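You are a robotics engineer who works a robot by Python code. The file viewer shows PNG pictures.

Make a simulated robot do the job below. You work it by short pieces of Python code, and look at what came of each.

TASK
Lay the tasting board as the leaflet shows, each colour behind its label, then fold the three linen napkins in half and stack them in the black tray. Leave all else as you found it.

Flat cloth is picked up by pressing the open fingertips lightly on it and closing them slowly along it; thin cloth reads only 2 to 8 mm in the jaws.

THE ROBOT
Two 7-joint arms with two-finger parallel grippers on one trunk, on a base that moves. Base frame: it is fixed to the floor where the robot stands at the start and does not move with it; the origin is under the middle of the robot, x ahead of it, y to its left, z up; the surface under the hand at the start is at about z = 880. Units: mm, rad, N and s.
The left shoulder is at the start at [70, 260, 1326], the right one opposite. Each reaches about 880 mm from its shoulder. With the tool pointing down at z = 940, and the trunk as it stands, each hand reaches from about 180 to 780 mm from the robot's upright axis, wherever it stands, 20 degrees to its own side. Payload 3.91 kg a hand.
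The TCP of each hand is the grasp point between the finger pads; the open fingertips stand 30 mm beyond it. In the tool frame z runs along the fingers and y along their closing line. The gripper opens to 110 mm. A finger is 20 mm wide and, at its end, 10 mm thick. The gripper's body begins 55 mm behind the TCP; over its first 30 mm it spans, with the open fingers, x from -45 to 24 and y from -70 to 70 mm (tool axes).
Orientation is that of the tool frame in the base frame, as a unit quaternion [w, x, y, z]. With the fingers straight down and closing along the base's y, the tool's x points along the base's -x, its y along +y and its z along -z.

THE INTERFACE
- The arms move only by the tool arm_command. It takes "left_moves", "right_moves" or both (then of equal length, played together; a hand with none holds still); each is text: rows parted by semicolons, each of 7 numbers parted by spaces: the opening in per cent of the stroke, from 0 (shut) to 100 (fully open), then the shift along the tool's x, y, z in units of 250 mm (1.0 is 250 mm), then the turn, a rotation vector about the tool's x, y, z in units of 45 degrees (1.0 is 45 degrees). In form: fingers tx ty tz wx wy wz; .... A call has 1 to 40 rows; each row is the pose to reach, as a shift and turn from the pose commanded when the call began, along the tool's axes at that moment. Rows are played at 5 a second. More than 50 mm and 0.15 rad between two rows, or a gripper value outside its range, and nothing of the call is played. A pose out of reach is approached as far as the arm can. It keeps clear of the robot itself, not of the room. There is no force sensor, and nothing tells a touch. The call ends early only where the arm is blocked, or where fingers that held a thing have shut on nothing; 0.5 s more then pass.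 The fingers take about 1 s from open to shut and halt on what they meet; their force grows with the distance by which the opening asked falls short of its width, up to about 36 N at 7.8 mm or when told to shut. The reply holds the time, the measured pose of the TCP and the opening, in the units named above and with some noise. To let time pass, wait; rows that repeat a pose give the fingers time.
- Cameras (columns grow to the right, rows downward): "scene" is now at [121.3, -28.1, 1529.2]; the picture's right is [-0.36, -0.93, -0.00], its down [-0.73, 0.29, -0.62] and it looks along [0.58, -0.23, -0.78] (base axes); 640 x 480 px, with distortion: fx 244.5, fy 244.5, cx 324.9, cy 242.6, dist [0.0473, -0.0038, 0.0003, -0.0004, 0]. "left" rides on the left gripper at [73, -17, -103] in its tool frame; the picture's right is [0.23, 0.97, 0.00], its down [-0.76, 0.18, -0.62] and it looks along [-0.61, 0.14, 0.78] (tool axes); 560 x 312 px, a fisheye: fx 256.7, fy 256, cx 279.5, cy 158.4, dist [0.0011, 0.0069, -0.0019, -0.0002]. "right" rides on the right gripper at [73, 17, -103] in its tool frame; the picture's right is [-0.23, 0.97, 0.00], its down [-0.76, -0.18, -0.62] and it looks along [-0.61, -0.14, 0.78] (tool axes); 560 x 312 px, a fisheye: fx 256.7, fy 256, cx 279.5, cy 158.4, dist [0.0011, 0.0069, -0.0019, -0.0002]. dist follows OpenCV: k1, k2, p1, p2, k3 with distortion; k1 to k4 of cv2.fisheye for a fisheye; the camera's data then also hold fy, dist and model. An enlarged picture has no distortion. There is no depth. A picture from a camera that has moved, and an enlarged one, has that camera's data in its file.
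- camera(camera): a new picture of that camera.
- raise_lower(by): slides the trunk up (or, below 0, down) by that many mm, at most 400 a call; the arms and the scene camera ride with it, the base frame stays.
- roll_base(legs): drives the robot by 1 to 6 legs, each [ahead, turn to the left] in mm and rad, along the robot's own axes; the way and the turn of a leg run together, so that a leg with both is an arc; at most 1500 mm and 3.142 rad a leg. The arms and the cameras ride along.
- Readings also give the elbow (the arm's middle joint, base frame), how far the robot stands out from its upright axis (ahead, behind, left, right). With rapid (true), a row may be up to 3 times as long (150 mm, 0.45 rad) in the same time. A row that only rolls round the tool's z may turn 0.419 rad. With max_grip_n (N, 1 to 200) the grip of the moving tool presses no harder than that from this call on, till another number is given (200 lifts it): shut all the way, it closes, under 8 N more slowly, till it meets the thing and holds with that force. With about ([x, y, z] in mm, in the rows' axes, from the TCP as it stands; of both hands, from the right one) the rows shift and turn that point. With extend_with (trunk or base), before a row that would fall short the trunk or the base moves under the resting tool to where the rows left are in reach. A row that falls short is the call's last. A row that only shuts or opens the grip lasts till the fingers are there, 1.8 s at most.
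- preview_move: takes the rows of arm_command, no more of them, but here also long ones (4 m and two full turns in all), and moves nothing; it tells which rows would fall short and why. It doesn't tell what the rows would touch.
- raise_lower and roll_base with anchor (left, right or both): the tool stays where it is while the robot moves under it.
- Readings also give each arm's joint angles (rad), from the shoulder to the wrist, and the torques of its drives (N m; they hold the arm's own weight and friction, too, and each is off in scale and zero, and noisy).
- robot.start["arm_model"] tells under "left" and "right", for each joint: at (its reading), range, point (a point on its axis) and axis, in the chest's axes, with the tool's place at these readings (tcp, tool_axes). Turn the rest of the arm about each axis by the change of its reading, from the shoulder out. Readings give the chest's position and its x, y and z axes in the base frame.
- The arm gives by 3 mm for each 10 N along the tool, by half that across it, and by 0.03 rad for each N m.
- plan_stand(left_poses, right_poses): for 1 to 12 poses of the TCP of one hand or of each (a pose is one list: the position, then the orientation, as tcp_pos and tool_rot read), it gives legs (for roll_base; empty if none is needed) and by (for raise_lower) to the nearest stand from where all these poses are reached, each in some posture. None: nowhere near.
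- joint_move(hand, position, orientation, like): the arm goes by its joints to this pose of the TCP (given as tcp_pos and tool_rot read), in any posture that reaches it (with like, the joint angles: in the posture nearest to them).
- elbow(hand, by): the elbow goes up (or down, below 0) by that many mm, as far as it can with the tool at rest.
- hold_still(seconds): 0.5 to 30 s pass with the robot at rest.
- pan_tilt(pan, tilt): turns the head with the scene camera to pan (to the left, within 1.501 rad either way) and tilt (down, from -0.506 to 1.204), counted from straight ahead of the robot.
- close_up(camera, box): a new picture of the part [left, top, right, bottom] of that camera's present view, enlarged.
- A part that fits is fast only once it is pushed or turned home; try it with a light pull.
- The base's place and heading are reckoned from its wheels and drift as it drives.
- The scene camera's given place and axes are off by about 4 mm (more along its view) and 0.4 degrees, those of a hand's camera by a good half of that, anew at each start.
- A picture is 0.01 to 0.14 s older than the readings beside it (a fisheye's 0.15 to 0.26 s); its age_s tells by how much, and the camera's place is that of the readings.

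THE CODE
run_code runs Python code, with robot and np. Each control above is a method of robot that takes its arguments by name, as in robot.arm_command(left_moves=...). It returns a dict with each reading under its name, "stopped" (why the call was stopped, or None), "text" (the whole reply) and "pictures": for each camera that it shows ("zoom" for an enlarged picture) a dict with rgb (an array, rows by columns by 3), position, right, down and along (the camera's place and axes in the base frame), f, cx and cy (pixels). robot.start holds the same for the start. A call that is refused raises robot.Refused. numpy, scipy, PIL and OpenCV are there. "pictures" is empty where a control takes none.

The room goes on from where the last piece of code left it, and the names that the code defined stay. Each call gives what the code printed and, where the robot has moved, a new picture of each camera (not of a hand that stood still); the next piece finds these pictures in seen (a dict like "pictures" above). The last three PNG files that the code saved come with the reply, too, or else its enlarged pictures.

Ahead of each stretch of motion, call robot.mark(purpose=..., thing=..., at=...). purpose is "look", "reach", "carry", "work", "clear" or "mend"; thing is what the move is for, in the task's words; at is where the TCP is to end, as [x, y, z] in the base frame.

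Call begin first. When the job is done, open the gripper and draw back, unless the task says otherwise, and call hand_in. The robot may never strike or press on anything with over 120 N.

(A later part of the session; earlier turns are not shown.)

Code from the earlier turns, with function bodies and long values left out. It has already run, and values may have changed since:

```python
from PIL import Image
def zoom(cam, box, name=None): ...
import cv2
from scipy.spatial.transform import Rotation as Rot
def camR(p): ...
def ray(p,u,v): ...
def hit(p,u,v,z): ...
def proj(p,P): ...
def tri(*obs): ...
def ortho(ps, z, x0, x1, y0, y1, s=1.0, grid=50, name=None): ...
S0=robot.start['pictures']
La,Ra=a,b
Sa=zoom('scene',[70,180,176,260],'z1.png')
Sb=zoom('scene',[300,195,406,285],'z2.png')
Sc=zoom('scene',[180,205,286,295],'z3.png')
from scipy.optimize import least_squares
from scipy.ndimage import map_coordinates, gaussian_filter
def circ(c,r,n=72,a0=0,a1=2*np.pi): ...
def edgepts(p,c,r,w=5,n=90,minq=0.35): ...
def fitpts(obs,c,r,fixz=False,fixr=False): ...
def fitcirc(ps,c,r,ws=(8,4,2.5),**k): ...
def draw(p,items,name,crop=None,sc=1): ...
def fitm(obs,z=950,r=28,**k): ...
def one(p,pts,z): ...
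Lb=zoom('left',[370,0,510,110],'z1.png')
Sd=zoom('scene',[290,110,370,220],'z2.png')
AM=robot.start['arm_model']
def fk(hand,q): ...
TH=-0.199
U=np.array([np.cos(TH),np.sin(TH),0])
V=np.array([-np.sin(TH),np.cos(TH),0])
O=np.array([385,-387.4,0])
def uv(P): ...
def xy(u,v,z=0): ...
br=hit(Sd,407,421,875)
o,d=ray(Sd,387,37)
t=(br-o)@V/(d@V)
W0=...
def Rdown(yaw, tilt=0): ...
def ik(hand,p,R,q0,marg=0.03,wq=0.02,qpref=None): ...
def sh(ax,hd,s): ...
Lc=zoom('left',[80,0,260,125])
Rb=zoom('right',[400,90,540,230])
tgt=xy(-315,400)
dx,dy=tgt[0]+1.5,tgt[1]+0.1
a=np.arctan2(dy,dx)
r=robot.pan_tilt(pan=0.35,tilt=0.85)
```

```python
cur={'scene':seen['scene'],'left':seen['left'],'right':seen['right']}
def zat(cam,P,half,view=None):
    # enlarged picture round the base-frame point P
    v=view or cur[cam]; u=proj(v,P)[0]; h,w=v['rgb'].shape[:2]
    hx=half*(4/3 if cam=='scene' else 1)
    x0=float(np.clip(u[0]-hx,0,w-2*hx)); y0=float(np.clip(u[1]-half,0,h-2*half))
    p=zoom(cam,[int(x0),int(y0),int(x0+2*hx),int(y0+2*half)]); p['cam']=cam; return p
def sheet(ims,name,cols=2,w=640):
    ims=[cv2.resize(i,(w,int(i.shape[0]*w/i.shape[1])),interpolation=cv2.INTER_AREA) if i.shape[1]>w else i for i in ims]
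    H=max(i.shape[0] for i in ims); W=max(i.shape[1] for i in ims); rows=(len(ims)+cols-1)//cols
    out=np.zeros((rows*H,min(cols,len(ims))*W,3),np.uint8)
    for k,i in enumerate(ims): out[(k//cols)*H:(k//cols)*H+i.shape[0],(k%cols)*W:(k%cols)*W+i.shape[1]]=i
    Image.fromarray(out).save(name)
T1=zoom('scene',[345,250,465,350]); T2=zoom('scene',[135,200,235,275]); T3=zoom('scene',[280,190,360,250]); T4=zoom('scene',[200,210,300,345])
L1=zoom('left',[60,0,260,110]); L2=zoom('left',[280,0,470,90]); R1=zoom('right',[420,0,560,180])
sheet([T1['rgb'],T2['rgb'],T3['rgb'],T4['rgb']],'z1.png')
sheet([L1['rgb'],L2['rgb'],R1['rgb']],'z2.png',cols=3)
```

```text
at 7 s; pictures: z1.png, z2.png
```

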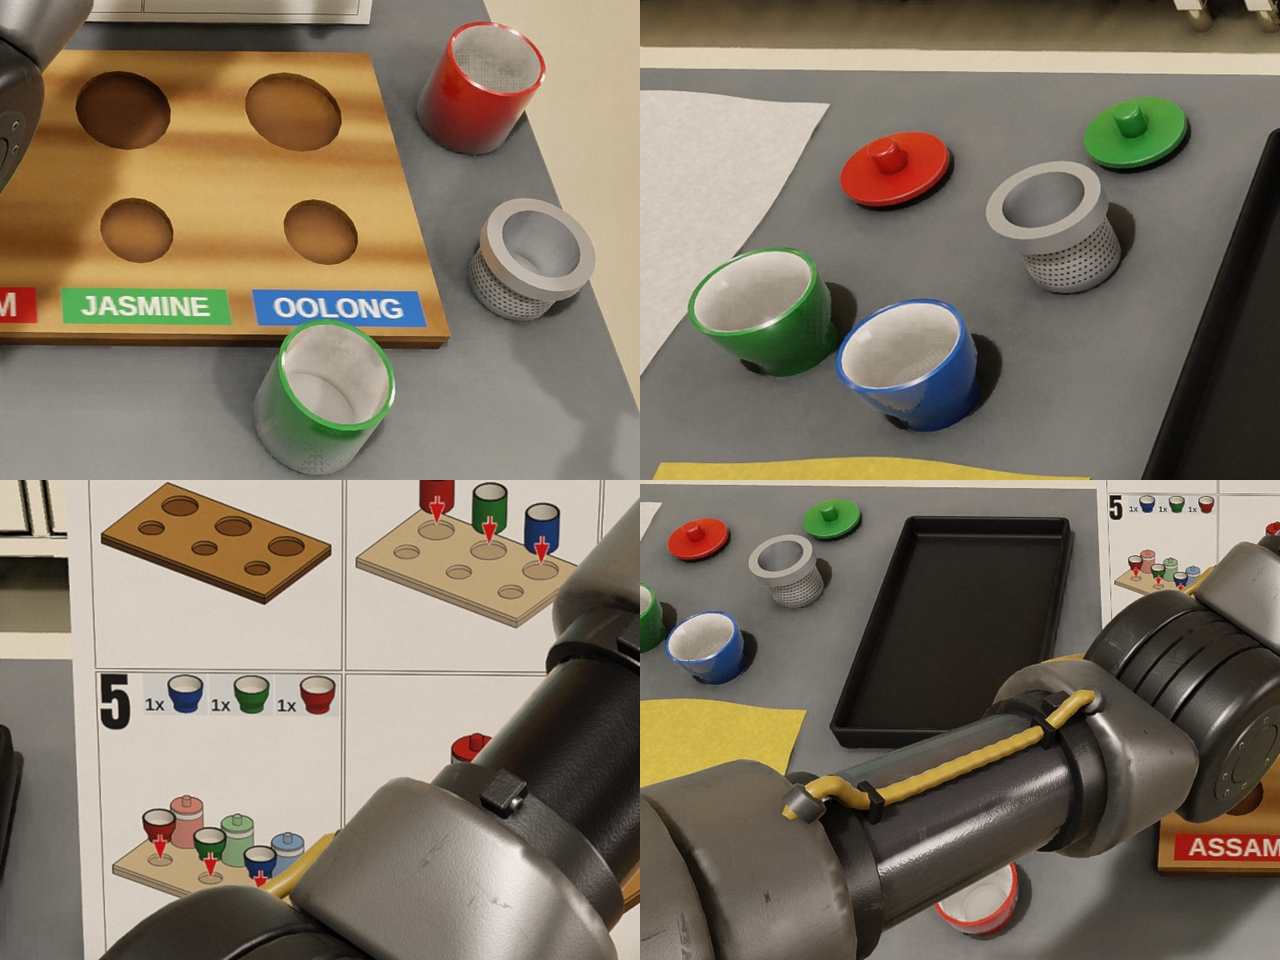

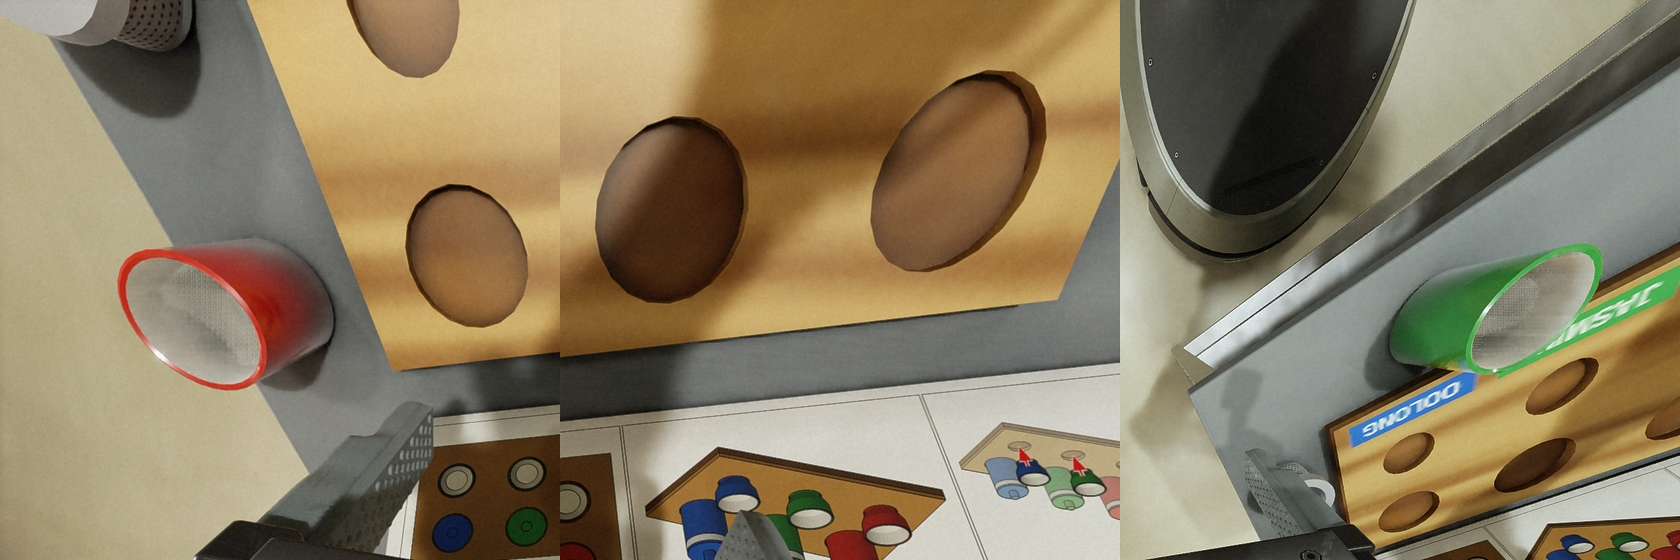

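```python
def feat(p,kind):
    im=gaussian_filter(p['rgb'].astype(float),(0.7,0.7,0))
    if kind=='rec': return np.log(im.mean(2)+10)[...,None]*100,1
    sat=(im.max(2)-im.min(2))
    if kind=='in': return sat[...,None],1
    if kind=='out': return sat[...,None],-1
    return im,0
def prof(F,pol,uvs,nn,s):
    pts=uvs[:,None,:]+s[None,:,None]*nn[:,None,:]
    pr=np.stack([map_coordinates(F[...,k],[pts[...,1],pts[...,0]],order=1,mode='nearest') for k in range(F.shape[2])],-1)
    g=np.gradient(pr,s,axis=1)
    g=np.linalg.norm(g,axis=2) if pol==0 else pol*g[...,0]
    return pts,g
def cnorm(p,c,r,n=72):
    u=proj(p,circ(c,r,n)); t=np.roll(u,-1,0)-np.roll(u,1,0); t/=np.linalg.norm(t,axis=1)[:,None]; nn=np.stack([t[:,1],-t[:,0]],1)
    nn*=np.sign(((u-u.mean(0))*nn).sum()); return u,nn
def findcirc(p,c,r,kind,search=16,w=3,extra=()):
    F,pol=feat(p,kind); h,wd=F.shape[:2]
    sets=[cnorm(p,c,rr) for rr in (r,)+tuple(extra)]
    u,nn=sets[0]; UU=np.concatenate([s[0] for s in sets]); NN=np.concatenate([s[1] for s in sets])
    Fs=gaussian_filter(F,(1.2,1.2,0)); gy,gx=np.gradient(Fs,axis=(0,1))
    bs=(-1e9,0,0)
    for dx in np.arange(-search,search+1):
        for dy in np.arange(-search,search+1):
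            q=np.round(UU+[dx,dy]).astype(int); ok=(q[:,0]>0)&(q[:,0]<wd)&(q[:,1]>0)&(q[:,1]<h)
            g=gx[q[ok,1],q[ok,0]]*NN[ok,0:1]+gy[q[ok,1],q[ok,0]]*NN[ok,1:2]
            g=np.linalg.norm(g,axis=1) if pol==0 else np.maximum(pol*g[:,0],0)
            sc=np.sqrt(g).sum()
            if sc>bs[0]: bs=(sc,dx,dy)
    u=u+bs[1:]
    for ww in (w,2):
        s=np.arange(-ww,ww+.01,.25); pts,g=prof(F,pol,u,nn,s); g=gaussian_filter(g,(0,1.5))
        i=g.argmax(1); q=g.max(1); P=pts[np.arange(len(u)),i]
        ok=(i>0)&(i<len(s)-1)&(P[:,0]>3)&(P[:,0]<wd-4)&(P[:,1]>3)&(P[:,1]<h-4)
        ok&=q>0.25*np.percentile(q[ok],70) if ok.any() else ok
        if ok.sum()<12: return None
        c2,r2,e=fitpts([(p,P[ok])],c,r,fixz=True); u,nn=cnorm(p,c2,r2)
    d=np.linalg.norm(P-u,axis=1); ok&=np.abs(((P-u)*nn).sum(1))<1.2
    return P[ok]
# model
KIND={'rec':'rec','srec':'rec','mug':'in','cup':'in','inf':'any','infi':'any','lid':'out'}
G={'z_rec':889,'r_rec':30.7,'r_srec':21.8,'z_mug':941,'r_mug':26.3,'z_inf':926,'r_inf':29.2,'r_infi':21.3,'z_cup':922,'r_cup':27.5,'z_lid':883,'r_lid':28.3}
OBJ={k:dict(t={'R':'rec','G':'rec','B':'rec','r':'srec','g':'srec','b':'srec'}.get(k) or {'m':'mug','c':'cup','l':'lid'}.get(k[1],'inf'),xy=np.array(v[:2],float)) for k,v in W0.items()}
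CAL={c:np.zeros(6) for c in ('scene','left','right')}; ST={0:np.zeros(3),1:np.zeros(3)}; OBS=[]; PE={}
def geom(n,t=None,G_=None,xy_=None):
    G_=G_ or G; o=OBJ[n]; t=t or o['t']; zk=o.get('zk') or 'z_'+{'srec':'rec','infi':'inf'}.get(t,t)
    return np.r_[o['xy'] if xy_ is None else xy_,G_[zk]],G_['r_'+t]
def cor(p,cal=None,st=None,pe=None):
    cal=CAL[p['cam']] if cal is None else cal; st=ST[p.get('st',1)] if st is None else st
    R=camR(p); R,_ = (lambda u,s,v:(u@v,0))(*np.linalg.svd(R))
    pos=p['position']+R@cal[:3]; R=R@Rot.from_rotvec(cal[3:]*1e-3).as_matrix()
    pe=PE.get(p.get('pose'),None) if pe is None else pe
    if pe is not None: pos=pos+pe[:3]; R=Rot.from_rotvec(pe[3:]*1e-3).as_matrix()@R
    Rz=Rot.from_euler('z',st[2]*1e-3).as_matrix(); c0=np.array([650,0,0.])
    pos=Rz@(pos-c0)+c0+np.r_[st[:2],0]; R=Rz@R
    q=dict(p); q.update(position=pos,right=R[:,0],down=R[:,1],along=R[:,2]); return q
def tag(p,cam,st,pose): p.update(cam=cam,st=st,pose=pose); return p
def observe(p,names,search=16,show=True):
    ims=[]; q=cor(p); im=p['rgb'].copy()
    for n in names:
        for t in ([OBJ[n]['t']] if OBJ[n]['t']!='inf' else ['inf','infi']):
            c,r=geom(n,t); ex=() if t[:3]!='inf' else (G['r_infi' if t=='inf' else 'r_inf'],)
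            P=findcirc(q,c,r,KIND[t],search,extra=ex)
            if P is None: print('none',n,t); continue
            OBS.append(dict(p=p,n=n,t=t,P=P))
            for u in P: cv2.circle(im,(int(round(u[0])),int(round(u[1]))),1,(255,0,255),-1)
    return im
for p in (Sa,Sb,Sc): tag(p,'scene',0,'s0')
for p in (La,Lb,Lc): tag(p,'left',0,'l0')
for p in (Ra,Rb): tag(p,'right',0,'r0')
for p in (T1,T2,T4): tag(p,'scene',1,'s1')
for p in (L1,L2): tag(p,'left',1,'l1')
tag(R1,'right',1,'r1')
ims=[observe(Sa,['gc','bc','i3','rl','gl']),observe(Sb,['G','B','g','b','gm']),observe(Sc,['R','r','bm','i1']),observe(T1,['G','B','g','b','gm','rm','i2'],24),observe(T2,['gc','bc','i3','rl','gl'],24),observe(T4,['rc'])]
sheet(ims,'z1.png')
ims=[observe(La,['bm','i1']),observe(Lb,['rc','bl']),observe(Lc,['R','G','r','g']),observe(Ra,['b','gm','i2']),observe(Rb,['r','bm']),observe(L1,['B','rm'],24),observe(L2,['G','R'],28),observe(R1,['b','g','G','B','gm'])]
sheet(ims,'z2.png',cols=3)
```

```text
at 7 s; pictures: z1.png, z2.png
```

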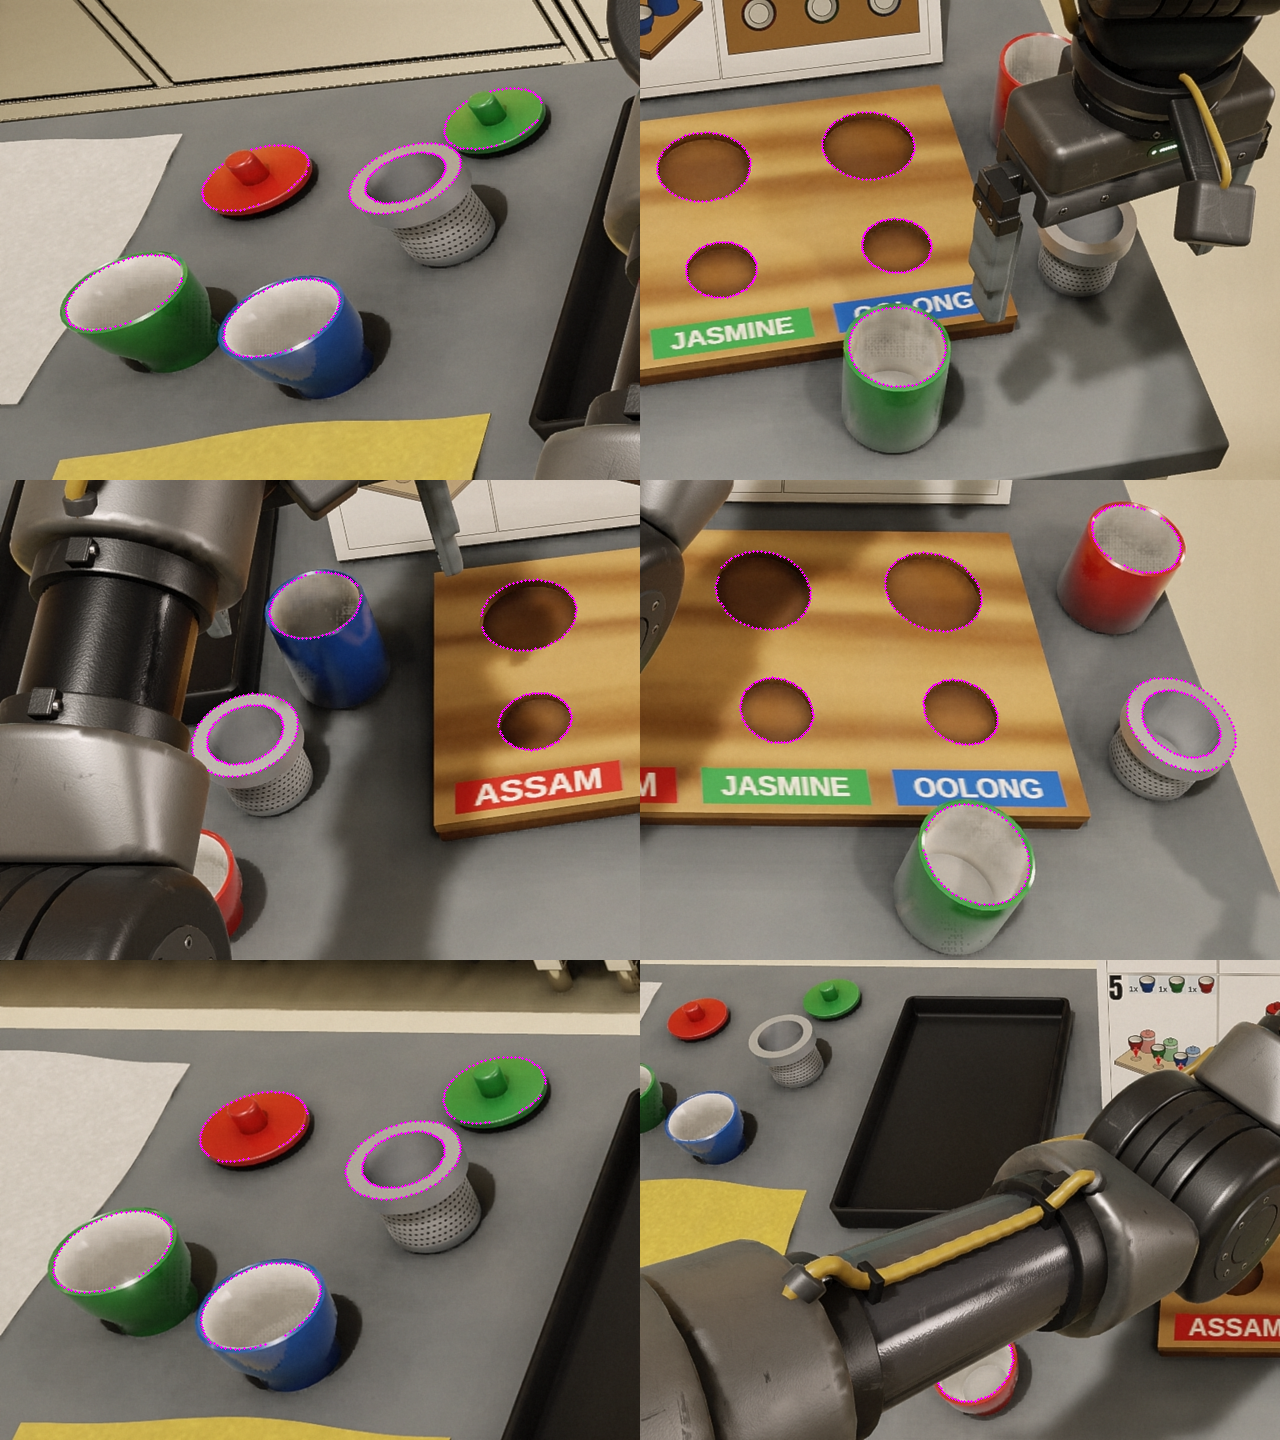

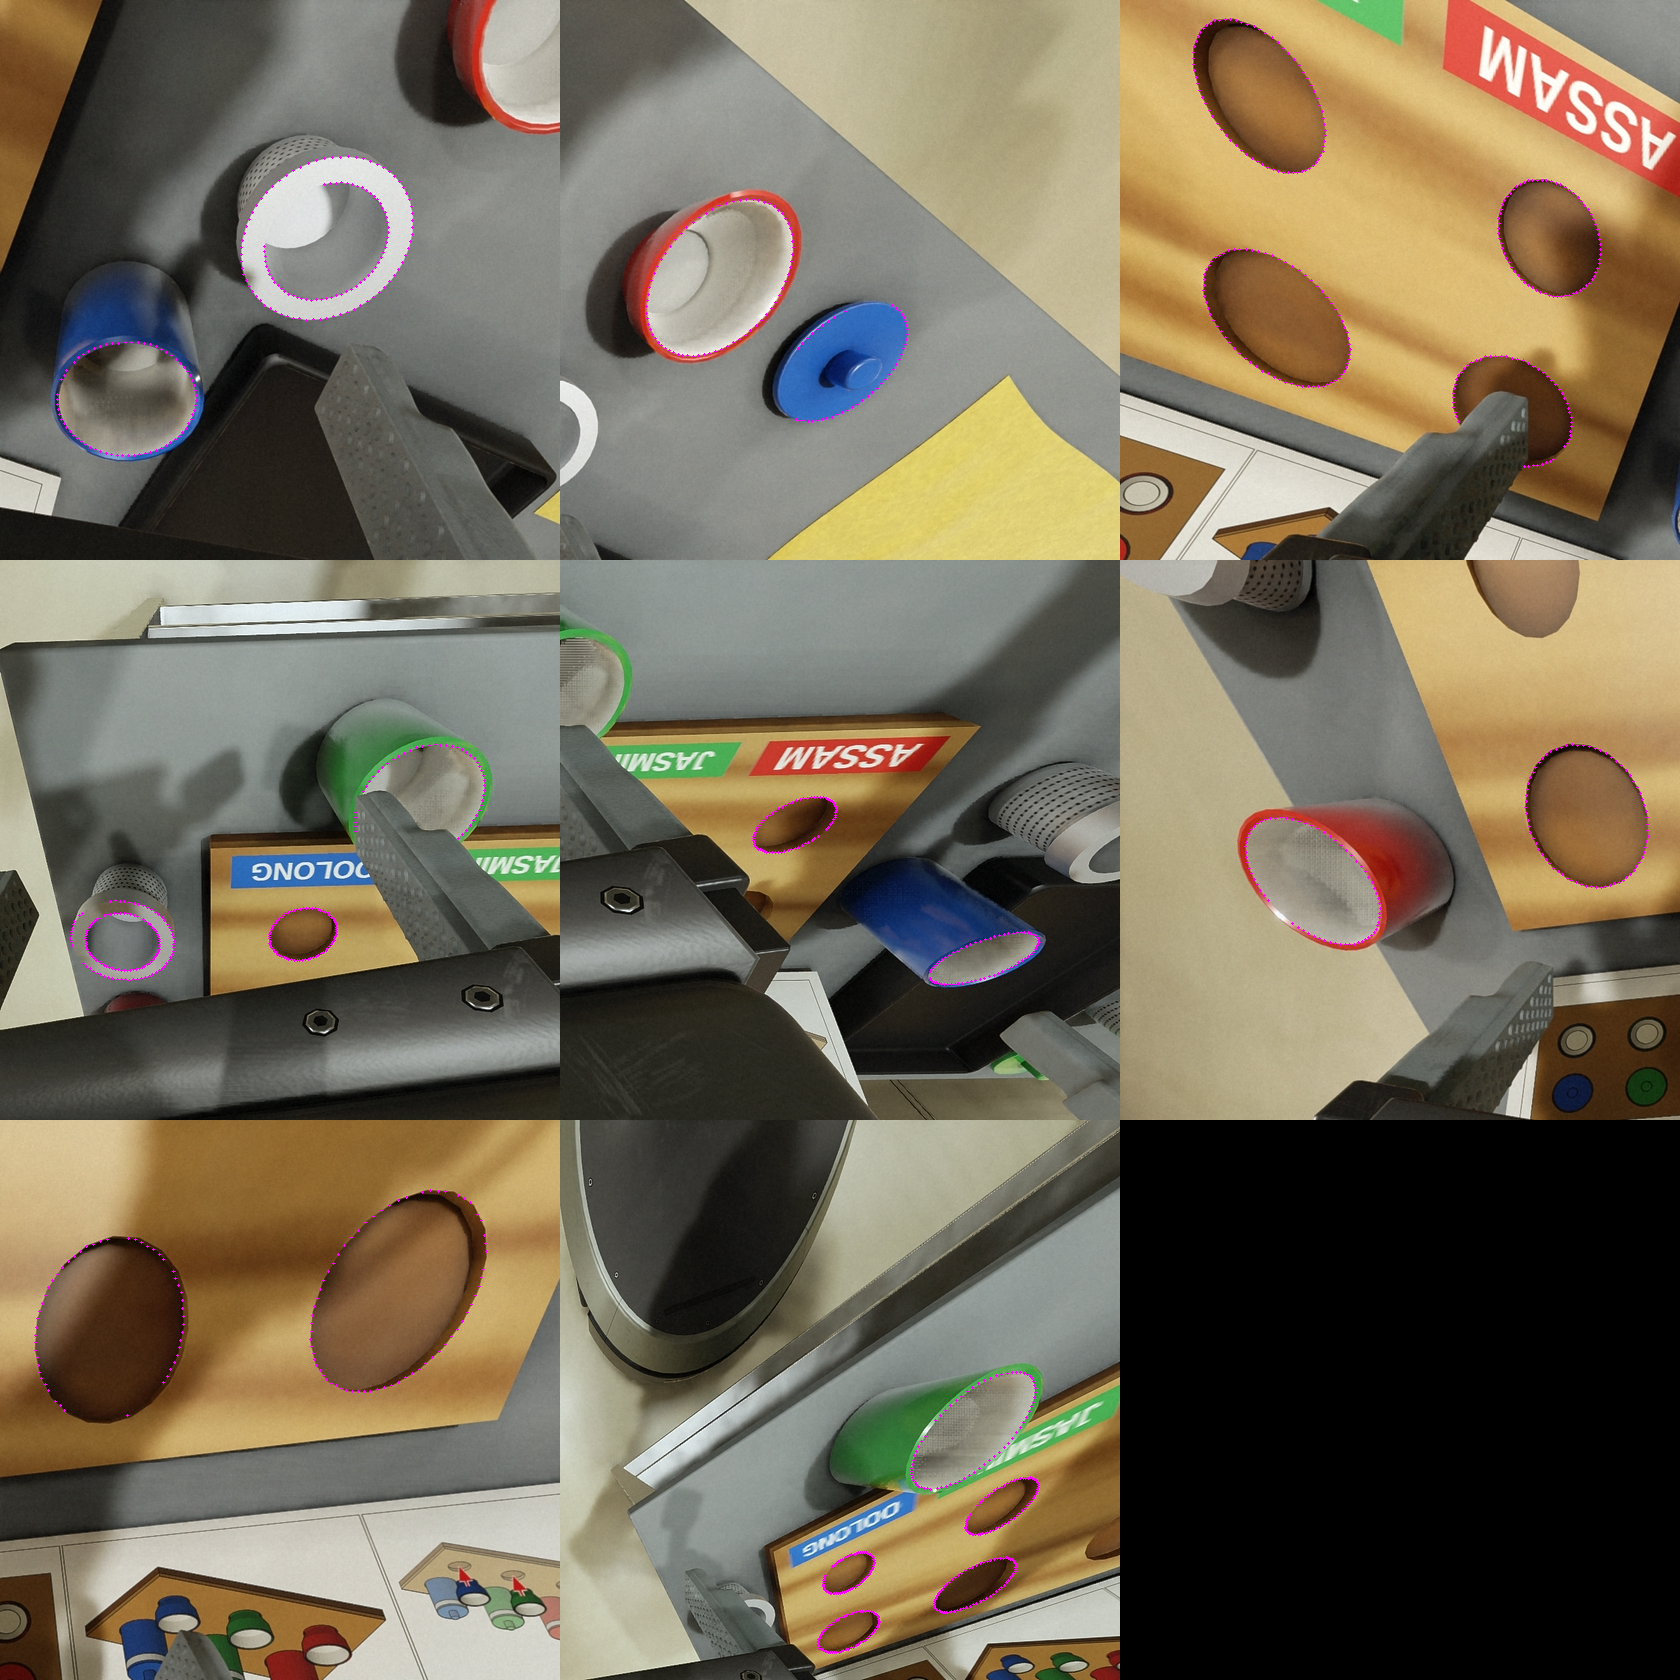

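```python
def camrays(p,P):
    R=camR(p); return np.array([np.linalg.solve(R,ray(p,*u)[1]) for u in P])
def ba(verbose=True,cov=True):
    names=sorted({o['n'] for o in OBS}); gk=list(G); poses=sorted({o['p']['pose'] for o in OBS}); sts=[s for s in ST if s!=1]
    for o in OBS:
        if 'D' not in o: o['D']=camrays(o['p'],o['P'])
    for k in poses: PE.setdefault(k,np.zeros(6))
    cams=list(CAL)
    x0=np.r_[[G[k] for k in gk],np.concatenate([OBJ[n]['xy'] for n in names]),np.concatenate([CAL[c] for c in cams]),np.concatenate([ST[s] for s in sts]),np.concatenate([PE[k] for k in poses])]
    def un(x):
        i=len(gk); g=dict(zip(gk,x[:i])); xs={n:x[i+2*j:i+2*j+2] for j,n in enumerate(names)}; i+=2*len(names)
        cal={c:x[i+6*j:i+6*j+6] for j,c in enumerate(cams)}; i+=18
        st={s:x[i+3*j:i+3*j+3] for j,s in enumerate(sts)}; st[1]=np.zeros(3); i+=3*len(sts)
        pe={k:x[i+6*j:i+6*j+6] for j,k in enumerate(poses)}
        return g,xs,cal,st,pe
    G0=dict(G)
    def res(x,parts=False):
        g,xs,cal,st,pe=un(x); out=[]; cache={}
        for o in OBS:
            p=o['p']
            if p['pose'] not in cache:
                q=cor(p,cal[p['cam']],st[p['st']],pe[p['pose']]); cache[p['pose']]=(q['position'],camR(q))
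            pos,R=cache[p['pose']]; c,r=geom(o['n'],o['t'],g,xs[o['n']])
            D=o['D']@R.T; H=pos+D*((c[2]-pos[2])/D[:,2])[:,None]
            e=np.hypot(H[:,0]-c[0],H[:,1]-c[1])-r
            if parts: out.append(e); continue
            e=np.sign(e)*np.sqrt(2*0.09*(np.sqrt(1+e*e/0.09)-1))
            out.append(e/(0.6 if o['t']=='lid' else 0.25)*np.sqrt(6/max(len(e),30)))
        if parts: return out
        out.append([(g[k]-G0[k])/30 for k in gk])
        for c in cams: out.append(cal[c]/(np.array([2.5,2.5,4,4.5,4.5,4.5]) if c=='scene' else np.array([1.4,1.4,2.2,2.6,2.6,2.6])))
        for s in sts: out.append(st[s]/[10,10,20])
        for k in poses: out.append(pe[k]/[.5,.5,.5,1.2,1.2,1.2])
        if 'extra_res' in globals(): out.append(extra_res(g,xs,cal))
        return np.concatenate(out)
    s=least_squares(res,x0,x_scale=1.0,max_nfev=25); g,xs,cal,st,pe=un(s.x)
    G.update(g); CAL.update(cal); ST.update(st); PE.update(pe)
    for n in names: OBJ[n]['xy']=xs[n]
    sd=np.sqrt(np.diag(np.linalg.inv(s.jac.T@s.jac))); gs,xss,cs,_,_=un(sd)
    if verbose:
        print('cost',round(s.cost,1),{k:(round(float(g[k]),1),round(float(gs[k]),1)) for k in gk})
        print({n:(xs[n],xss[n]) for n in names}); print('cal',cal,'sd',cs); print('st',st)
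        print('bad',[(o['p']['pose'],o['n'],o['t'],round(float(np.sqrt(np.mean(e**2))),2)) for o,e in zip(OBS,res(s.x,True)) if np.sqrt(np.mean(e**2))>0.45])
import time; t0=time.time(); ba(); print(time.time()-t0, PE)
```

```text
cost 79.2 {'z_rec': (894.6, 1.8), 'r_rec': (30.5, 0.1), 'r_srec': (21.6, 0.1), 'z_mug': (943.9, 1.7), 'r_mug': (26.1, 0.1), 'z_inf': (927.8, 1.7), 'r_inf': (29.0, 0.1), 'r_infi': (20.9, 0.1), 'z_cup': (921.9, 1.8), 'r_cup': (27.3, 0.1), 'z_lid': (886.2, 2.5), 'r_lid': (28.6, 0.2)}
{'B': (array([ 660. , -286.6]), array([1.4, 1.1])), 'G': (array([ 682.8, -178.9]), array([1.5, 1. ])), 'R': (array([705.6, -71. ]), array([1.5, 1. ])), 'b': (array([ 574.8, -268.7]), array([1.2, 1. ])), 'bc': (array([850.9, 388.2]), array([2.1, 2.2])), 'bl': (array([587.2, 258.1]), array([1.5, 2.5])), 'bm': (array([715.4,  48.9]), array([1.6, 1.2])), 'g': (array([ 597.7, -160.9]), array([1.3, 0.9])), 'gc': (array([903.3, 469.1]), array([2.4, 2.5])), 'gl': (array([1030.8,  304.6]), array([3.6, 2.4])), 'gm': (array([ 475.1, -221.2]), array([1. , 0.9])), 'i1': (array([646.5, 103.5]), array([1.4, 1.3])), 'i2': (array([ 528. , -372.5]), array([1.2, 1.2])), 'i3': (array([935.8, 329. ]), array([2.3, 2.1])), 'r': (array([620.5, -53.1]), array([1.3, 1. ])), 'rc': (array([570. , 151.2]), array([1.3, 1.3])), 'rl': (array([1026.6,  438.9]), array([3.6, 2.9])), 'rm': (array([ 642.9, -401.7]), array([1.4, 1.3]))}
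cal {'scene': array([ 0.1,  0.3, -0.3,  3.6,  2. ,  0.2]), 'left': array([ 0.4,  0.2,  0.1, -1. , -5.3, -6.1]), 'right': array([ 0.1, -0.5, -0.8, -2.7,  0.5,  2.3])} sd {'scene': array([1.1, 1.2, 1.7, 1.4, 1.5, 1.5]), 'left': array([0.9, 1.1, 1.6, 1.8, 1.5, 1.5]), 'right': array([1. , 1. , 1.5, 1.3, 1.3, 1.4])}
st {0: array([-1.3, -3.4, -9.2]), 1: array([0., 0., 0.])}
bad [('r0', 'bm', 'mug', 0.49), ('l1', 'G', 'rec', 0.83)]
2.8719558715820312 {'l0': array([ 0.1,  0. ,  0. , -0.5, -0.1,  0.5]), 'l1': array([-0. ,  0. ,  0. , -1.2,  0.1, -0.2]), 'r0': array([-0.2, -0.1, -0.1,  0.1, -0.2, -0.2]), 'r1': array([ 0.2,  0. ,  0.1, -0.1, -0.5, -0.1]), 's0': array([ 0.1,  0.1, -0. , -0.3, -0.2,  0. ]), 's1': array([-0.1, -0.1, -0. ,  0.1,  0. , -0.1])}
at 7 s; pictures: none, as the robot has not moved
```

```python
def zof(p,u,v,cxy,r,z0):
    # height at which the pixel's ray meets the upright cylinder (cxy,r), nearest to z0
    q=cor(p); zs=np.arange(z0-25,z0+25,.1); o,d=ray(q,u,v); H=o+d*((zs-o[2])/d[2])[:,None]
    e=abs(np.hypot(*(H[:,:2]-cxy).T)-r); return round(float(zs[e.argmin()]),1),round(float(e.min()),1)
print('floor',zof(Lc,97,283,OBJ['G']['xy'],30.5,888),zof(Lc,88,55,OBJ['g']['xy'],21.6,888),zof(L2,470,110,OBJ['R']['xy'],30.5,888))
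print('mug foot',zof(L1,334,310,OBJ['rm']['xy'],29,880),zof(La,128,261,OBJ['bm']['xy'],29,880),zof(T1,305,474,OBJ['gm']['xy'],29,880),zof(Ra,340,152,OBJ['gm']['xy'],29,880))
print('yellow corner',tri((cor(Sa),490,413),(cor(T4),167,230.5)), 'white corner',tri((cor(Sa),182,134),(cor(T2),190,104)))
a=draw(cor(Lc),[((*OBJ[n]['xy'],G['z_rec']-6),G['r_'+OBJ[n]['t']]) for n in 'GRgr'],None)
b=draw(cor(L1),[((*OBJ['rm']['xy'],879),29),((*OBJ['rm']['xy'],G['z_mug']),29)],None)
c=draw(cor(La),[((*OBJ['bm']['xy'],879),29),((*OBJ['i1']['xy'],879),22.5),((*OBJ['i1']['xy'],G['z_inf']-11),29)],None)
d=draw(cor(T1),[((*OBJ['gm']['xy'],879),29),((*OBJ['i2']['xy'],879),22.5),((*OBJ['i2']['xy'],G['z_inf']-11),29)],None)
sheet([a,b,c,d],'z1.png')
def q2R(q): return Rot.from_quat([q[1],q[2],q[3],q[0]]).as_matrix()
def R2q(R): q=Rot.from_matrix(R).as_quat(); return [float(q[3]),float(q[0]),float(q[1]),float(q[2])]
LAST=r
CMD={h:(np.array(r[h+'_tcp_pos'],float),q2R(r[h+'_tool_rot'])) for h in('left','right')}; OPEN={'left':110.,'right':110.}
from scipy.interpolate import PchipInterpolator
from scipy.spatial.transform import Slerp
def dense(hand,wps,blend=25):
    # wps: (pos, R or None, opening or None); corners are rounded
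    P=[CMD[hand][0]]; Rs=[CMD[hand][1]]; Ws=[OPEN[hand]]
    for w in wps:
        w=tuple(w)+(None,None); P.append(np.array(w[0],float)); Rs.append(Rs[-1] if w[1] is None else w[1]); Ws.append(Ws[-1] if w[2] is None else w[2])
    P=np.array(P); RR=Rot.from_matrix(np.array(Rs))
    L=np.array([max(np.linalg.norm(P[i+1]-P[i]),(RR[i+1]*RR[i].inv()).magnitude()*333,1e-3) for i in range(len(P)-1)]); S=np.r_[0,np.cumsum(L)]
    def at(s):
        p=np.array([np.interp(s,S,P[:,k]) for k in range(3)])
        for i in range(1,len(P)-1):
            b=min(blend,L[i-1]*.5,L[i]*.5)
            if abs(s-S[i])<b:
                t=(s-S[i]+b)/(2*b); A=P[i]+(P[i-1]-P[i])*b/L[i-1]; B=P[i]+(P[i+1]-P[i])*b/L[i]
                p=(1-t)**2*A+2*t*(1-t)*P[i]+t*t*B
        return p,Slerp(S,RR)(min(max(s,0),S[-1])).as_matrix(),float(np.interp(s,S,Ws))
    return at,S[-1]
def timing(Lt,vmax,v0,v1,acc):
    s=np.linspace(0,Lt,400); v=np.minimum(vmax,np.minimum(np.sqrt(v0**2+2*acc*s),np.sqrt(v1**2+2*acc*(Lt-s))))
    t=np.r_[0,np.cumsum(np.diff(s)/((v[1:]+v[:-1])/2))]; return s,t
def plan(moves,vmax=44,v0=8,v1=5,acc=12,blend=25):
    d={h:dense(h,w,blend) for h,w in moves.items()}; tm={h:timing(d[h][1],vmax,v0,v1,acc) for h in d}
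    n=max(1,int(np.ceil(max(t[-1] for s,t in tm.values()))))
    return {h:[d[h][0](np.interp(k/n*tm[h][1][-1],tm[h][1],tm[h][0])) for k in range(1,n+1)] for h in d}
def rows(hand,seq):
    p0,R0=CMD[hand]
    return '; '.join(' '.join('%.5f'%x for x in np.r_[np.clip(w/1.1,0,100),R0.T@(p-p0)/250,Rot.from_matrix(R0.T@R).as_rotvec()/(np.pi/4)]) for p,R,w in seq)
def report(r,hands):
    for h in hands:
        e=np.array(r[h+'_tcp_pos'])-CMD[h][0]; er=Rot.from_matrix(q2R(r[h+'_tool_rot'])@CMD[h][1].T).as_rotvec()*1e3
        print(h,'t',r['time'],'tcp',r[h+'_tcp_pos'],'err',e,'mrad',er,'w',r[h+'_width'],'elbow uv',uv(r[h+'_elbow']),'q',r[h+'_joint angles'])
    if r['stopped']: print('STOPPED',r['stopped'])
def play(seqs,**kw):
    global LAST
    r=robot.arm_command(**{h+'_moves':rows(h,s) for h,s in seqs.items()},**kw); LAST=r
    for h,s in seqs.items(): CMD[h]=(s[-1][0],s[-1][1]); OPEN[h]=s[-1][2]
    cur.update({k:v for k,v in r['pictures'].items() if k in cur})
    report(r,seqs)
    if r['stopped']: print(r['text']); raise RuntimeError('stopped')
    return r
def go(left=None,right=None,grip=None,**k):
    mv={h:w for h,w in(('left',left),('right',right)) if w}
    return play(plan(mv,**k),**({'max_grip_n':grip} if grip else {}))
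def prev(left=None,right=None,**k):
    mv={h:w for h,w in(('left',left),('right',right)) if w}; s=plan(mv,**k)
    r=robot.preview_move(**{h+'_moves':rows(h,x) for h,x in s.items()}); print(len(list(s.values())[0]),'rows:',r['text'])
def P3(n,z): return np.r_[OBJ[n]['xy'],z]
TH=float(np.arctan2(*(OBJ['R']['xy']-OBJ['B']['xy'])[::-1])-np.pi/2); print(TH)
U=np.array([np.cos(TH),np.sin(TH),0]); V=np.array([-np.sin(TH),np.cos(TH),0]); O=np.array([382,-391.,0])
prev(left=[(P3('bm',1015),Rdown(TH-0.2),85),(P3('bm',944),None,None)])
```

```text
floor (886.7, 0.0) (888.2, 0.0) (888.6, 0.0)
mug foot (877.9, 0.0) (880.5, 0.0) (878.2, 0.0) (874.4, 0.0)
yellow corner (array([781.8, 304.3, 880. ]), [0.2, 0.2]) white corner (array([1102. ,  493.6,  876.3]), [0.1, 0.1])
-0.20869075678593152
11 rows: left hand would fall short: row 1, 2, 3, 4, 5, 6, 7, 8, 9, 10, 11 (row 1: joint 6 at its end (1 is at the shoulder); short by 14.0 mm and 0.0 rad; another posture of the arm reaches the last pose; with extend_with the robot looks for a place from which the rows are in reach)
at 7 s; pictures: scene, z1.png
```

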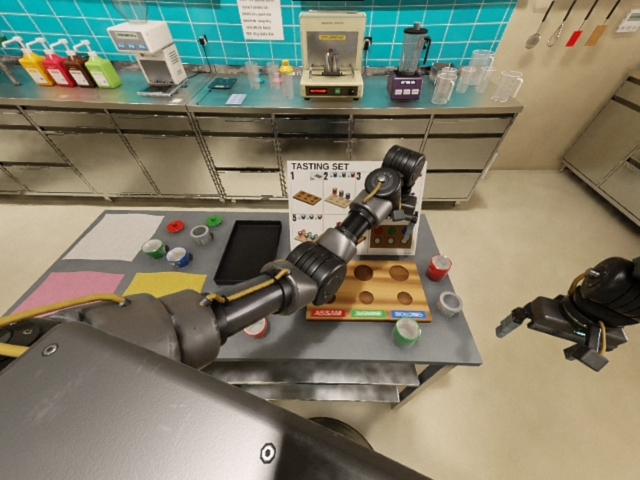

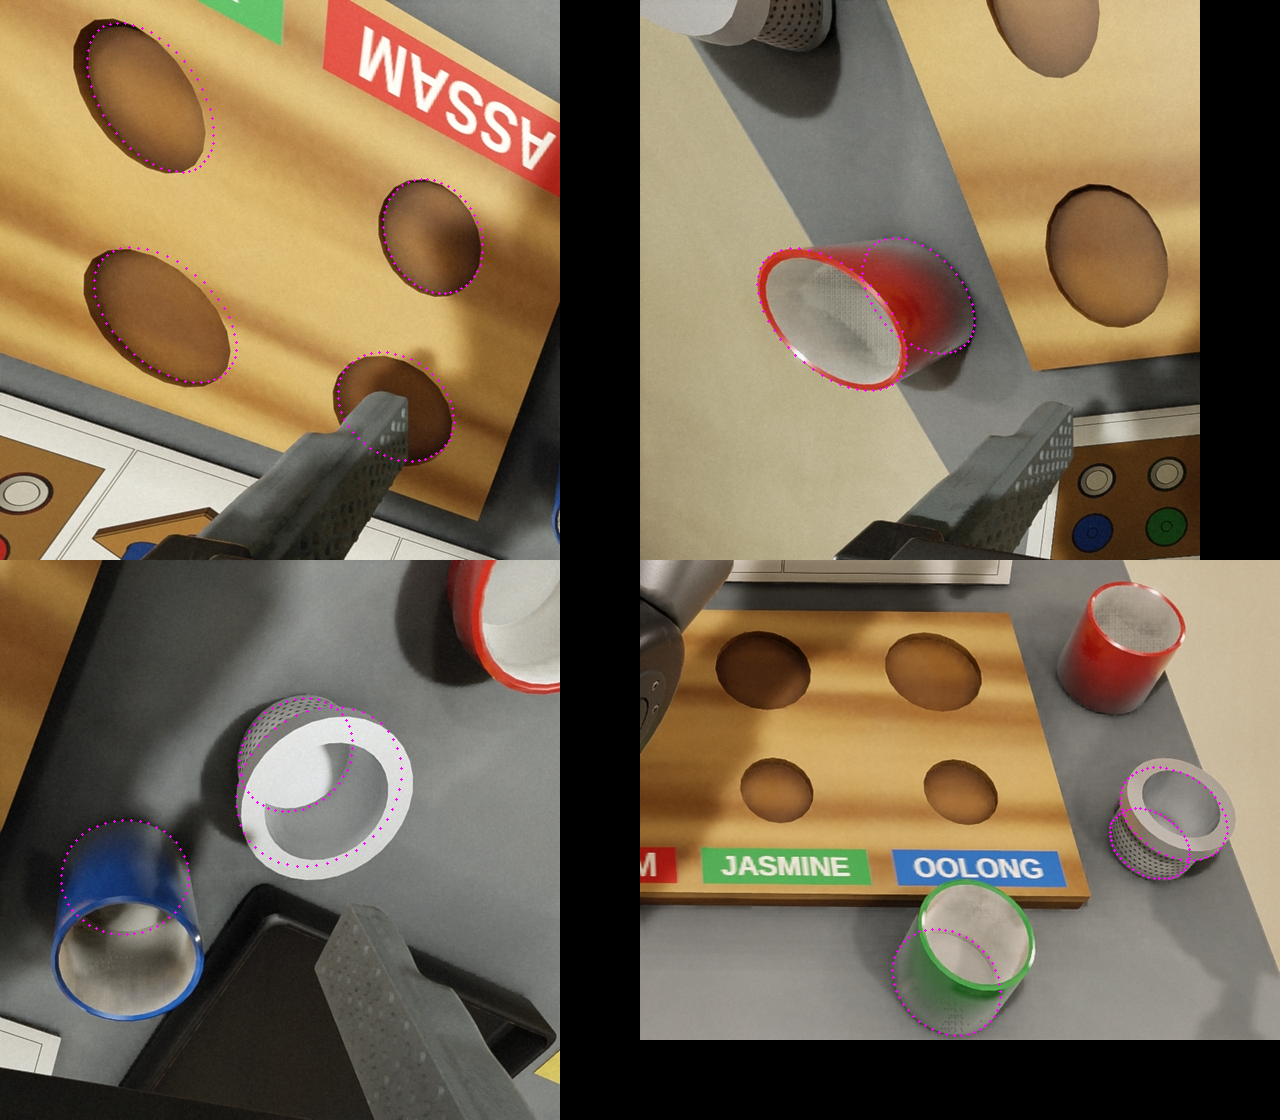

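```python
def chest(): return np.array(LAST['chest position'],float),np.array(LAST['chest axes'],float).T
def swv(hand,q):
    t,R,P,A=fk(hand,q); s,e,w=P[1],P[3],P[5]; n=(w-s)/np.linalg.norm(w-s)
    dn=np.array([0,0,-1.]); dn=dn-n*(dn@n); dn/=np.linalg.norm(dn); out=np.cross(n,dn)*(1 if hand=='left' else -1)
    return np.arctan2((e-s)@out,(e-s)@dn)
def iks(hand,p,R,sw,q0=None):
    c,C=chest(); p=C.T@(np.array(p)-c); R=C.T@R; rg=np.array(AM[hand]['range']); best=None
    def f(q):
        t,Rr,_,_=fk(hand,q); d=swv(hand,q)-sw
        return np.r_[t-p,200*Rot.from_matrix(Rr@R.T).as_rotvec(),100*np.arctan2(np.sin(d),np.cos(d))]
    rng=np.random.default_rng(0); sg=1 if hand=='left' else -1
    for k in range(4):
        qq=np.array(q0) if (q0 is not None and k==0) else np.array([.6,.5,0,1.2,0,-1,0])+rng.normal(size=7)*[.4,.3,.9,.3,.7,.5,1.5]
        s=least_squares(f,np.clip(qq,rg[:,0]+.01,rg[:,1]-.01),bounds=(rg[:,0],rg[:,1]),max_nfev=40)
        if best is None or s.cost<best.cost: best=s
        if s.cost<.01: break
    q=best.x; return q,np.sqrt(2*best.cost),min((q-rg[:,0]).min(),(rg[:,1]-q).min())
def links(hand,q):
    c,C=chest(); t,R,P,A=fk(hand,q); return P@C.T+c
print('swivel now',swv('left',LAST['left_joint angles']),swv('right',LAST['right_joint angles']))
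def fam(hand,nm,p,R):
    s=''; q=None
    for sw in (0,.4,.8,1.2,1.6):
        q,e,m=iks(hand,p,R,sw,q)
        if e<1: s+='\n    sw %.1f m %.2f q %s elbow %s'%(sw,m,np.array2string(q,precision=2),uv(links(hand,q)[3]).round())
    print(hand,nm,s)
t0=time.time()
fam('left','bm',P3('bm',944),Rdown(TH-.2)); fam('left','B',P3('B',953),Rdown(TH-.2)); fam('left','bl',P3('bl',915),Rdown(TH)); fam('left','rl',P3('rl',915),Rdown(TH+.4,.35))
fam('right','gm',P3('gm',944),Rdown(TH)); fam('right','R',P3('R',953),Rdown(TH)); fam('right','rm',P3('rm',944),Rdown(TH)); print(time.time()-t0)
```

```text
swivel now 0.0036635089732296794 2.04228297869947
left bm 
left B 
    sw 0.0 m 0.02 q [ 0.82 -0.39 -0.34  0.89 -0.   -1.78  0.65] elbow [  45.  391. 1111.]
    sw 0.4 m 0.04 q [ 0.98 -0.36 -0.15  0.6  -0.94 -1.66  1.46] elbow [  83.  392. 1155.]
    sw 0.8 m 0.06 q [ 1.07 -0.34 -0.23  0.45 -1.08 -1.53  1.63] elbow [  99.  391. 1182.]
    sw 1.2 m 0.06 q [ 1.14 -0.34 -0.32  0.34 -1.14 -1.4   1.71] elbow [ 107.  387. 1203.]
    sw 1.6 m 0.06 q [ 1.19 -0.34 -0.41  0.26 -1.16 -1.29  1.74] elbow [ 110.  382. 1221.]
left bl 
left rl 
    sw 0.0 m 0.57 q [ 0.76  0.64  0.58  0.6  -0.04 -1.2  -0.06] elbow [ 125.  776. 1130.]
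    sw 0.4 m 0.50 q [ 0.76  0.72  0.44  0.53 -0.38 -1.14  0.33] elbow [ 121.  801. 1144.]
    sw 0.8 m 0.39 q [ 0.81  0.79  0.27  0.42 -0.56 -1.02  0.55] elbow [ 125.  814. 1166.]
    sw 1.2 m 0.30 q [ 0.87  0.82  0.13  0.33 -0.64 -0.93  0.66] elbow [ 132.  817. 1184.]
    sw 1.6 m 0.22 q [ 0.92  0.83  0.02  0.26 -0.67 -0.86  0.71] elbow [ 138.  816. 1196.]
right gm 
right R 
right rm 
    sw 0.0 m 0.17 q [ 0.8  -0.14 -0.03  1.02 -0.29 -1.83  0.07] elbow [ -44.   90. 1086.]
    sw 0.4 m 0.24 q [ 0.99 -0.09  0.1   0.64 -1.23 -1.71  0.91] elbow [ -12.   53. 1143.]
    sw 0.8 m 0.12 q [ 1.07 -0.04 -0.07  0.5  -1.34 -1.53  1.08] elbow [  -3.   38. 1170.]
    sw 1.2 m 0.08 q [ 1.13 -0.02 -0.27  0.41 -1.39 -1.33  1.18] elbow [   5.   30. 1192.]
    sw 1.6 m 0.05 q [ 1.2  -0.01 -0.49  0.34 -1.41 -1.11  1.26] elbow [  12.   30. 1213.]
4.8122313022613525
at 7 s; pictures: none, as the robot has not moved
```

```python
def rod(a,t):
    K=np.array([[0,-a[2],a[1]],[a[2],0,-a[0]],[-a[1],a[0],0]]); return np.eye(3)+np.sin(t)[:,None,None]*K+(1-np.cos(t))[:,None,None]*(K@K)
def fkb(hand,Q):
    m=AM[hand]; n=len(Q); R=np.tile(np.eye(3),(n,1,1)); t=np.zeros((n,3)); pts=[]; ax=[]
    for i in range(7):
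        p=np.array(m['point'][i]); a=np.array(m['axis'][i]); a=a/np.linalg.norm(a)
        pts.append(R@p+t); ax.append(R@a); Ri=rod(a,Q[:,i]-m['at'][i])
        t=np.einsum('nij,nj->ni',R,p-Ri@p)+t; R=R@Ri
    return R@np.array(m['tcp'])+t,R@np.array(m['tool_axes']).T,np.stack(pts,1),np.stack(ax,1)
def ikb(hand,p,R,Q=None,n=300,it=60,ch=None):
    c,C=ch or chest(); p=C.T@(np.array(p)-c); R=C.T@R; rg=np.array(AM[hand]['range'])
    if Q is None: Q=np.random.default_rng(1).uniform(rg[:,0],rg[:,1],(n,7))
    Q=np.array(Q,float).reshape(-1,7)
    for k in range(it):
        t,Rr,P,A=fkb(hand,Q); e=np.c_[p-t,200*Rot.from_matrix(R@Rr.transpose(0,2,1)).as_rotvec()]
        J=np.concatenate([np.cross(A,t[:,None]-P),200*A],2).transpose(0,2,1)
        for _ in range(2):
            dq=np.einsum('nji,nj->ni',J,np.linalg.solve(J@J.transpose(0,2,1)+(400 if k<it//2 else 20)*np.eye(6),e[...,None])[...,0])
            blk=((Q<=rg[:,0]+1e-6)&(dq<0))|((Q>=rg[:,1]-1e-6)&(dq>0)); J=J*(~blk)[:,None,:]
        dq*=np.minimum(1,0.4/np.maximum(abs(dq).max(1),1e-9))[:,None]; Q=np.clip(Q+dq,rg[:,0],rg[:,1])
    ok=np.linalg.norm(e,axis=1)<1; Q=Q[ok]
    return Q,np.minimum(Q-rg[:,0],rg[:,1]-Q)[:,[0,1,2,4,5,6]].min(1) if len(Q) else np.array([])
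def fam(hand,nm,p,R,ch=None):
    Q,m=ikb(hand,p,R,ch=ch); print(hand,nm,len(Q))
    if not len(Q): return
    sw=np.array([swv(hand,q) for q in Q]); key=[(int(np.floor(s/.8)),int(q[5]>0)) for s,q in zip(sw,Q)]
    for k in sorted(set(key)):
        idx=[i for i in range(len(Q)) if key[i]==k]; i=idx[int(np.argmax(m[idx]))]
        if m[i]>0.02: print('    sw %.1f m %.2f q %s elbow %s'%(sw[i],m[i],np.array2string(Q[i],precision=2),uv(links(hand,Q[i])[3]).round()))
t0=time.time()
fam('left','bm',P3('bm',944),Rdown(TH-.2)); fam('left','B',P3('B',953),Rdown(TH-.2)); fam('left','bl',P3('bl',915),Rdown(TH)); fam('left','i3',P3('i3',950),Rdown(TH+.3));fam('left','Rlid',P3('R',1005),Rdown(TH-.2))
fam('right','gm',P3('gm',944),Rdown(TH)); fam('right','R',P3('R',953),Rdown(TH)); fam('right','G',P3('G',953),Rdown(TH)); fam('right','rm',P3('rm',944),Rdown(TH)); print(time.time()-t0)
```

```text
left bm 69
    sw 2.0 m 0.17 q [ 1.47  0.66 -1.85  1.8  -1.26 -0.15  2.83] elbow [ 203.  718. 1286.]
    sw 2.5 m 0.02 q [ 1.79  0.48 -2.46  1.85 -0.77 -0.    2.98] elbow [ 211.  662. 1379.]
left B 78
    sw 0.8 m 0.06 q [ 1.07 -0.34 -0.23  0.45 -1.08 -1.53  1.63] elbow [  99.  391. 1182.]
    sw 1.4 m 0.06 q [ 1.16 -0.34 -0.36  0.31 -1.15 -1.35  1.72] elbow [ 108.  385. 1210.]
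left bl 88
    sw -2.4 m 0.15 q [ 1.56 -0.    2.37  2.38  0.96 -0.55  2.85] elbow [ 201.  520. 1301.]
    sw -2.2 m 0.17 q [ 1.42 -0.12  2.15  2.38  1.25 -0.53  2.83] elbow [ 181.  483. 1250.]
    sw 2.5 m 0.03 q [ 1.66  1.07 -2.53  2.38 -0.84 -0.55  2.98] elbow [ 132.  864. 1319.]
left i3 129
    sw -2.5 m 0.32 q [ 1.53  0.42  2.11  0.85  1.14  0.31 -2.28] elbow [ 211.  684. 1297.]
    sw -2.2 m 0.09 q [ 1.4   0.41  1.75  0.67  1.38 -0.01 -2.03] elbow [ 207.  684. 1263.]
    sw -2.4 m 0.24 q [ 1.49  0.41  2.01  0.8   1.22  0.22 -2.2 ] elbow [ 210.  683. 1286.]
    sw -0.0 m 0.12 q [ 0.65  0.44  0.54  1.12 -0.05 -1.88 -0.  ] elbow [ 106.  718. 1074.]
    sw 0.2 m 0.13 q [ 0.83  0.55  0.8   0.71 -1.33 -1.86  1.06] elbow [ 139.  749. 1132.]
    sw 2.2 m 0.10 q [ 1.31  0.92 -1.49  0.68 -1.37 -0.    1.96] elbow [ 163.  809. 1264.]
    sw 2.3 m 0.15 q [ 1.36  0.92 -1.64  0.72 -1.32  0.09  2.02] elbow [ 164.  811. 1272.]
    sw 2.5 m 0.37 q [ 1.57  0.91 -2.2   0.9  -1.05  0.38  2.29] elbow [ 168.  810. 1308.]
left Rlid 40
    sw 2.0 m 0.08 q [ 1.56  0.37 -1.75  1.58 -1.39 -0.01  2.92] elbow [ 216.  608. 1316.]
    sw 2.1 m 0.06 q [ 1.6   0.36 -1.83  1.6  -1.32  0.02  2.94] elbow [ 216.  605. 1329.]
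right gm 45
    sw 2.0 m 0.09 q [ 1.44  0.2  -1.83  1.89 -1.34 -0.21  2.91] elbow [   1.  -34. 1268.]
right R 0
right G 114
    sw 1.2 m 0.03 q [ 1.11 -0.37 -0.39  0.4  -1.41 -1.37  1.56] elbow [  21.  165. 1197.]
    sw 2.0 m 0.03 q [ 1.25 -0.37 -0.85  0.28 -1.44 -0.87  1.71] elbow [  32.  175. 1236.]
    sw 2.6 m 0.03 q [ 1.52 -0.37 -2.13  0.71 -1.16  0.36  2.4 ] elbow [  41.  172. 1291.]
right rm 130
    sw -2.7 m 0.08 q [ 1.38 -0.16 -1.54  0.03 -1.39 -0.07  1.42] elbow [  37.  100. 1257.]
    sw -2.8 m 0.05 q [ 1.62 -0.35  2.51  0.9   0.79  0.56 -2.67] elbow [  44.  120. 1320.]
    sw -1.8 m 0.05 q [ 1.2  -0.34  0.46  0.32  1.42 -1.01 -1.59] elbow [  30.  127. 1220.]
    sw -0.2 m 0.22 q [ 0.92 -0.18 -0.37  0.76  1.08 -1.79 -1.04] elbow [ -15.  104. 1124.]
    sw 0.3 m 0.27 q [ 0.97 -0.1   0.12  0.66 -1.2  -1.73  0.87] elbow [ -14.   57. 1139.]
    sw 1.0 m 0.10 q [ 1.1  -0.03 -0.15  0.45 -1.37 -1.45  1.13] elbow [   1.   34. 1180.]
    sw 1.9 m 0.04 q [ 1.24 -0.01 -0.69  0.3  -1.42 -0.92  1.31] elbow [  18.   34. 1227.]
    sw 2.5 m 0.09 q [ 1.39 -0.02 -1.64  0.43 -1.38 -0.01  1.69] elbow [  28.   46. 1256.]
    sw 2.6 m 0.37 q [ 1.53  0.01 -2.2   0.75 -1.08  0.41  2.1 ] elbow [  29.   30. 1293.]
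2.329540491104126
at 7 s; pictures: none, as the robot has not moved
```

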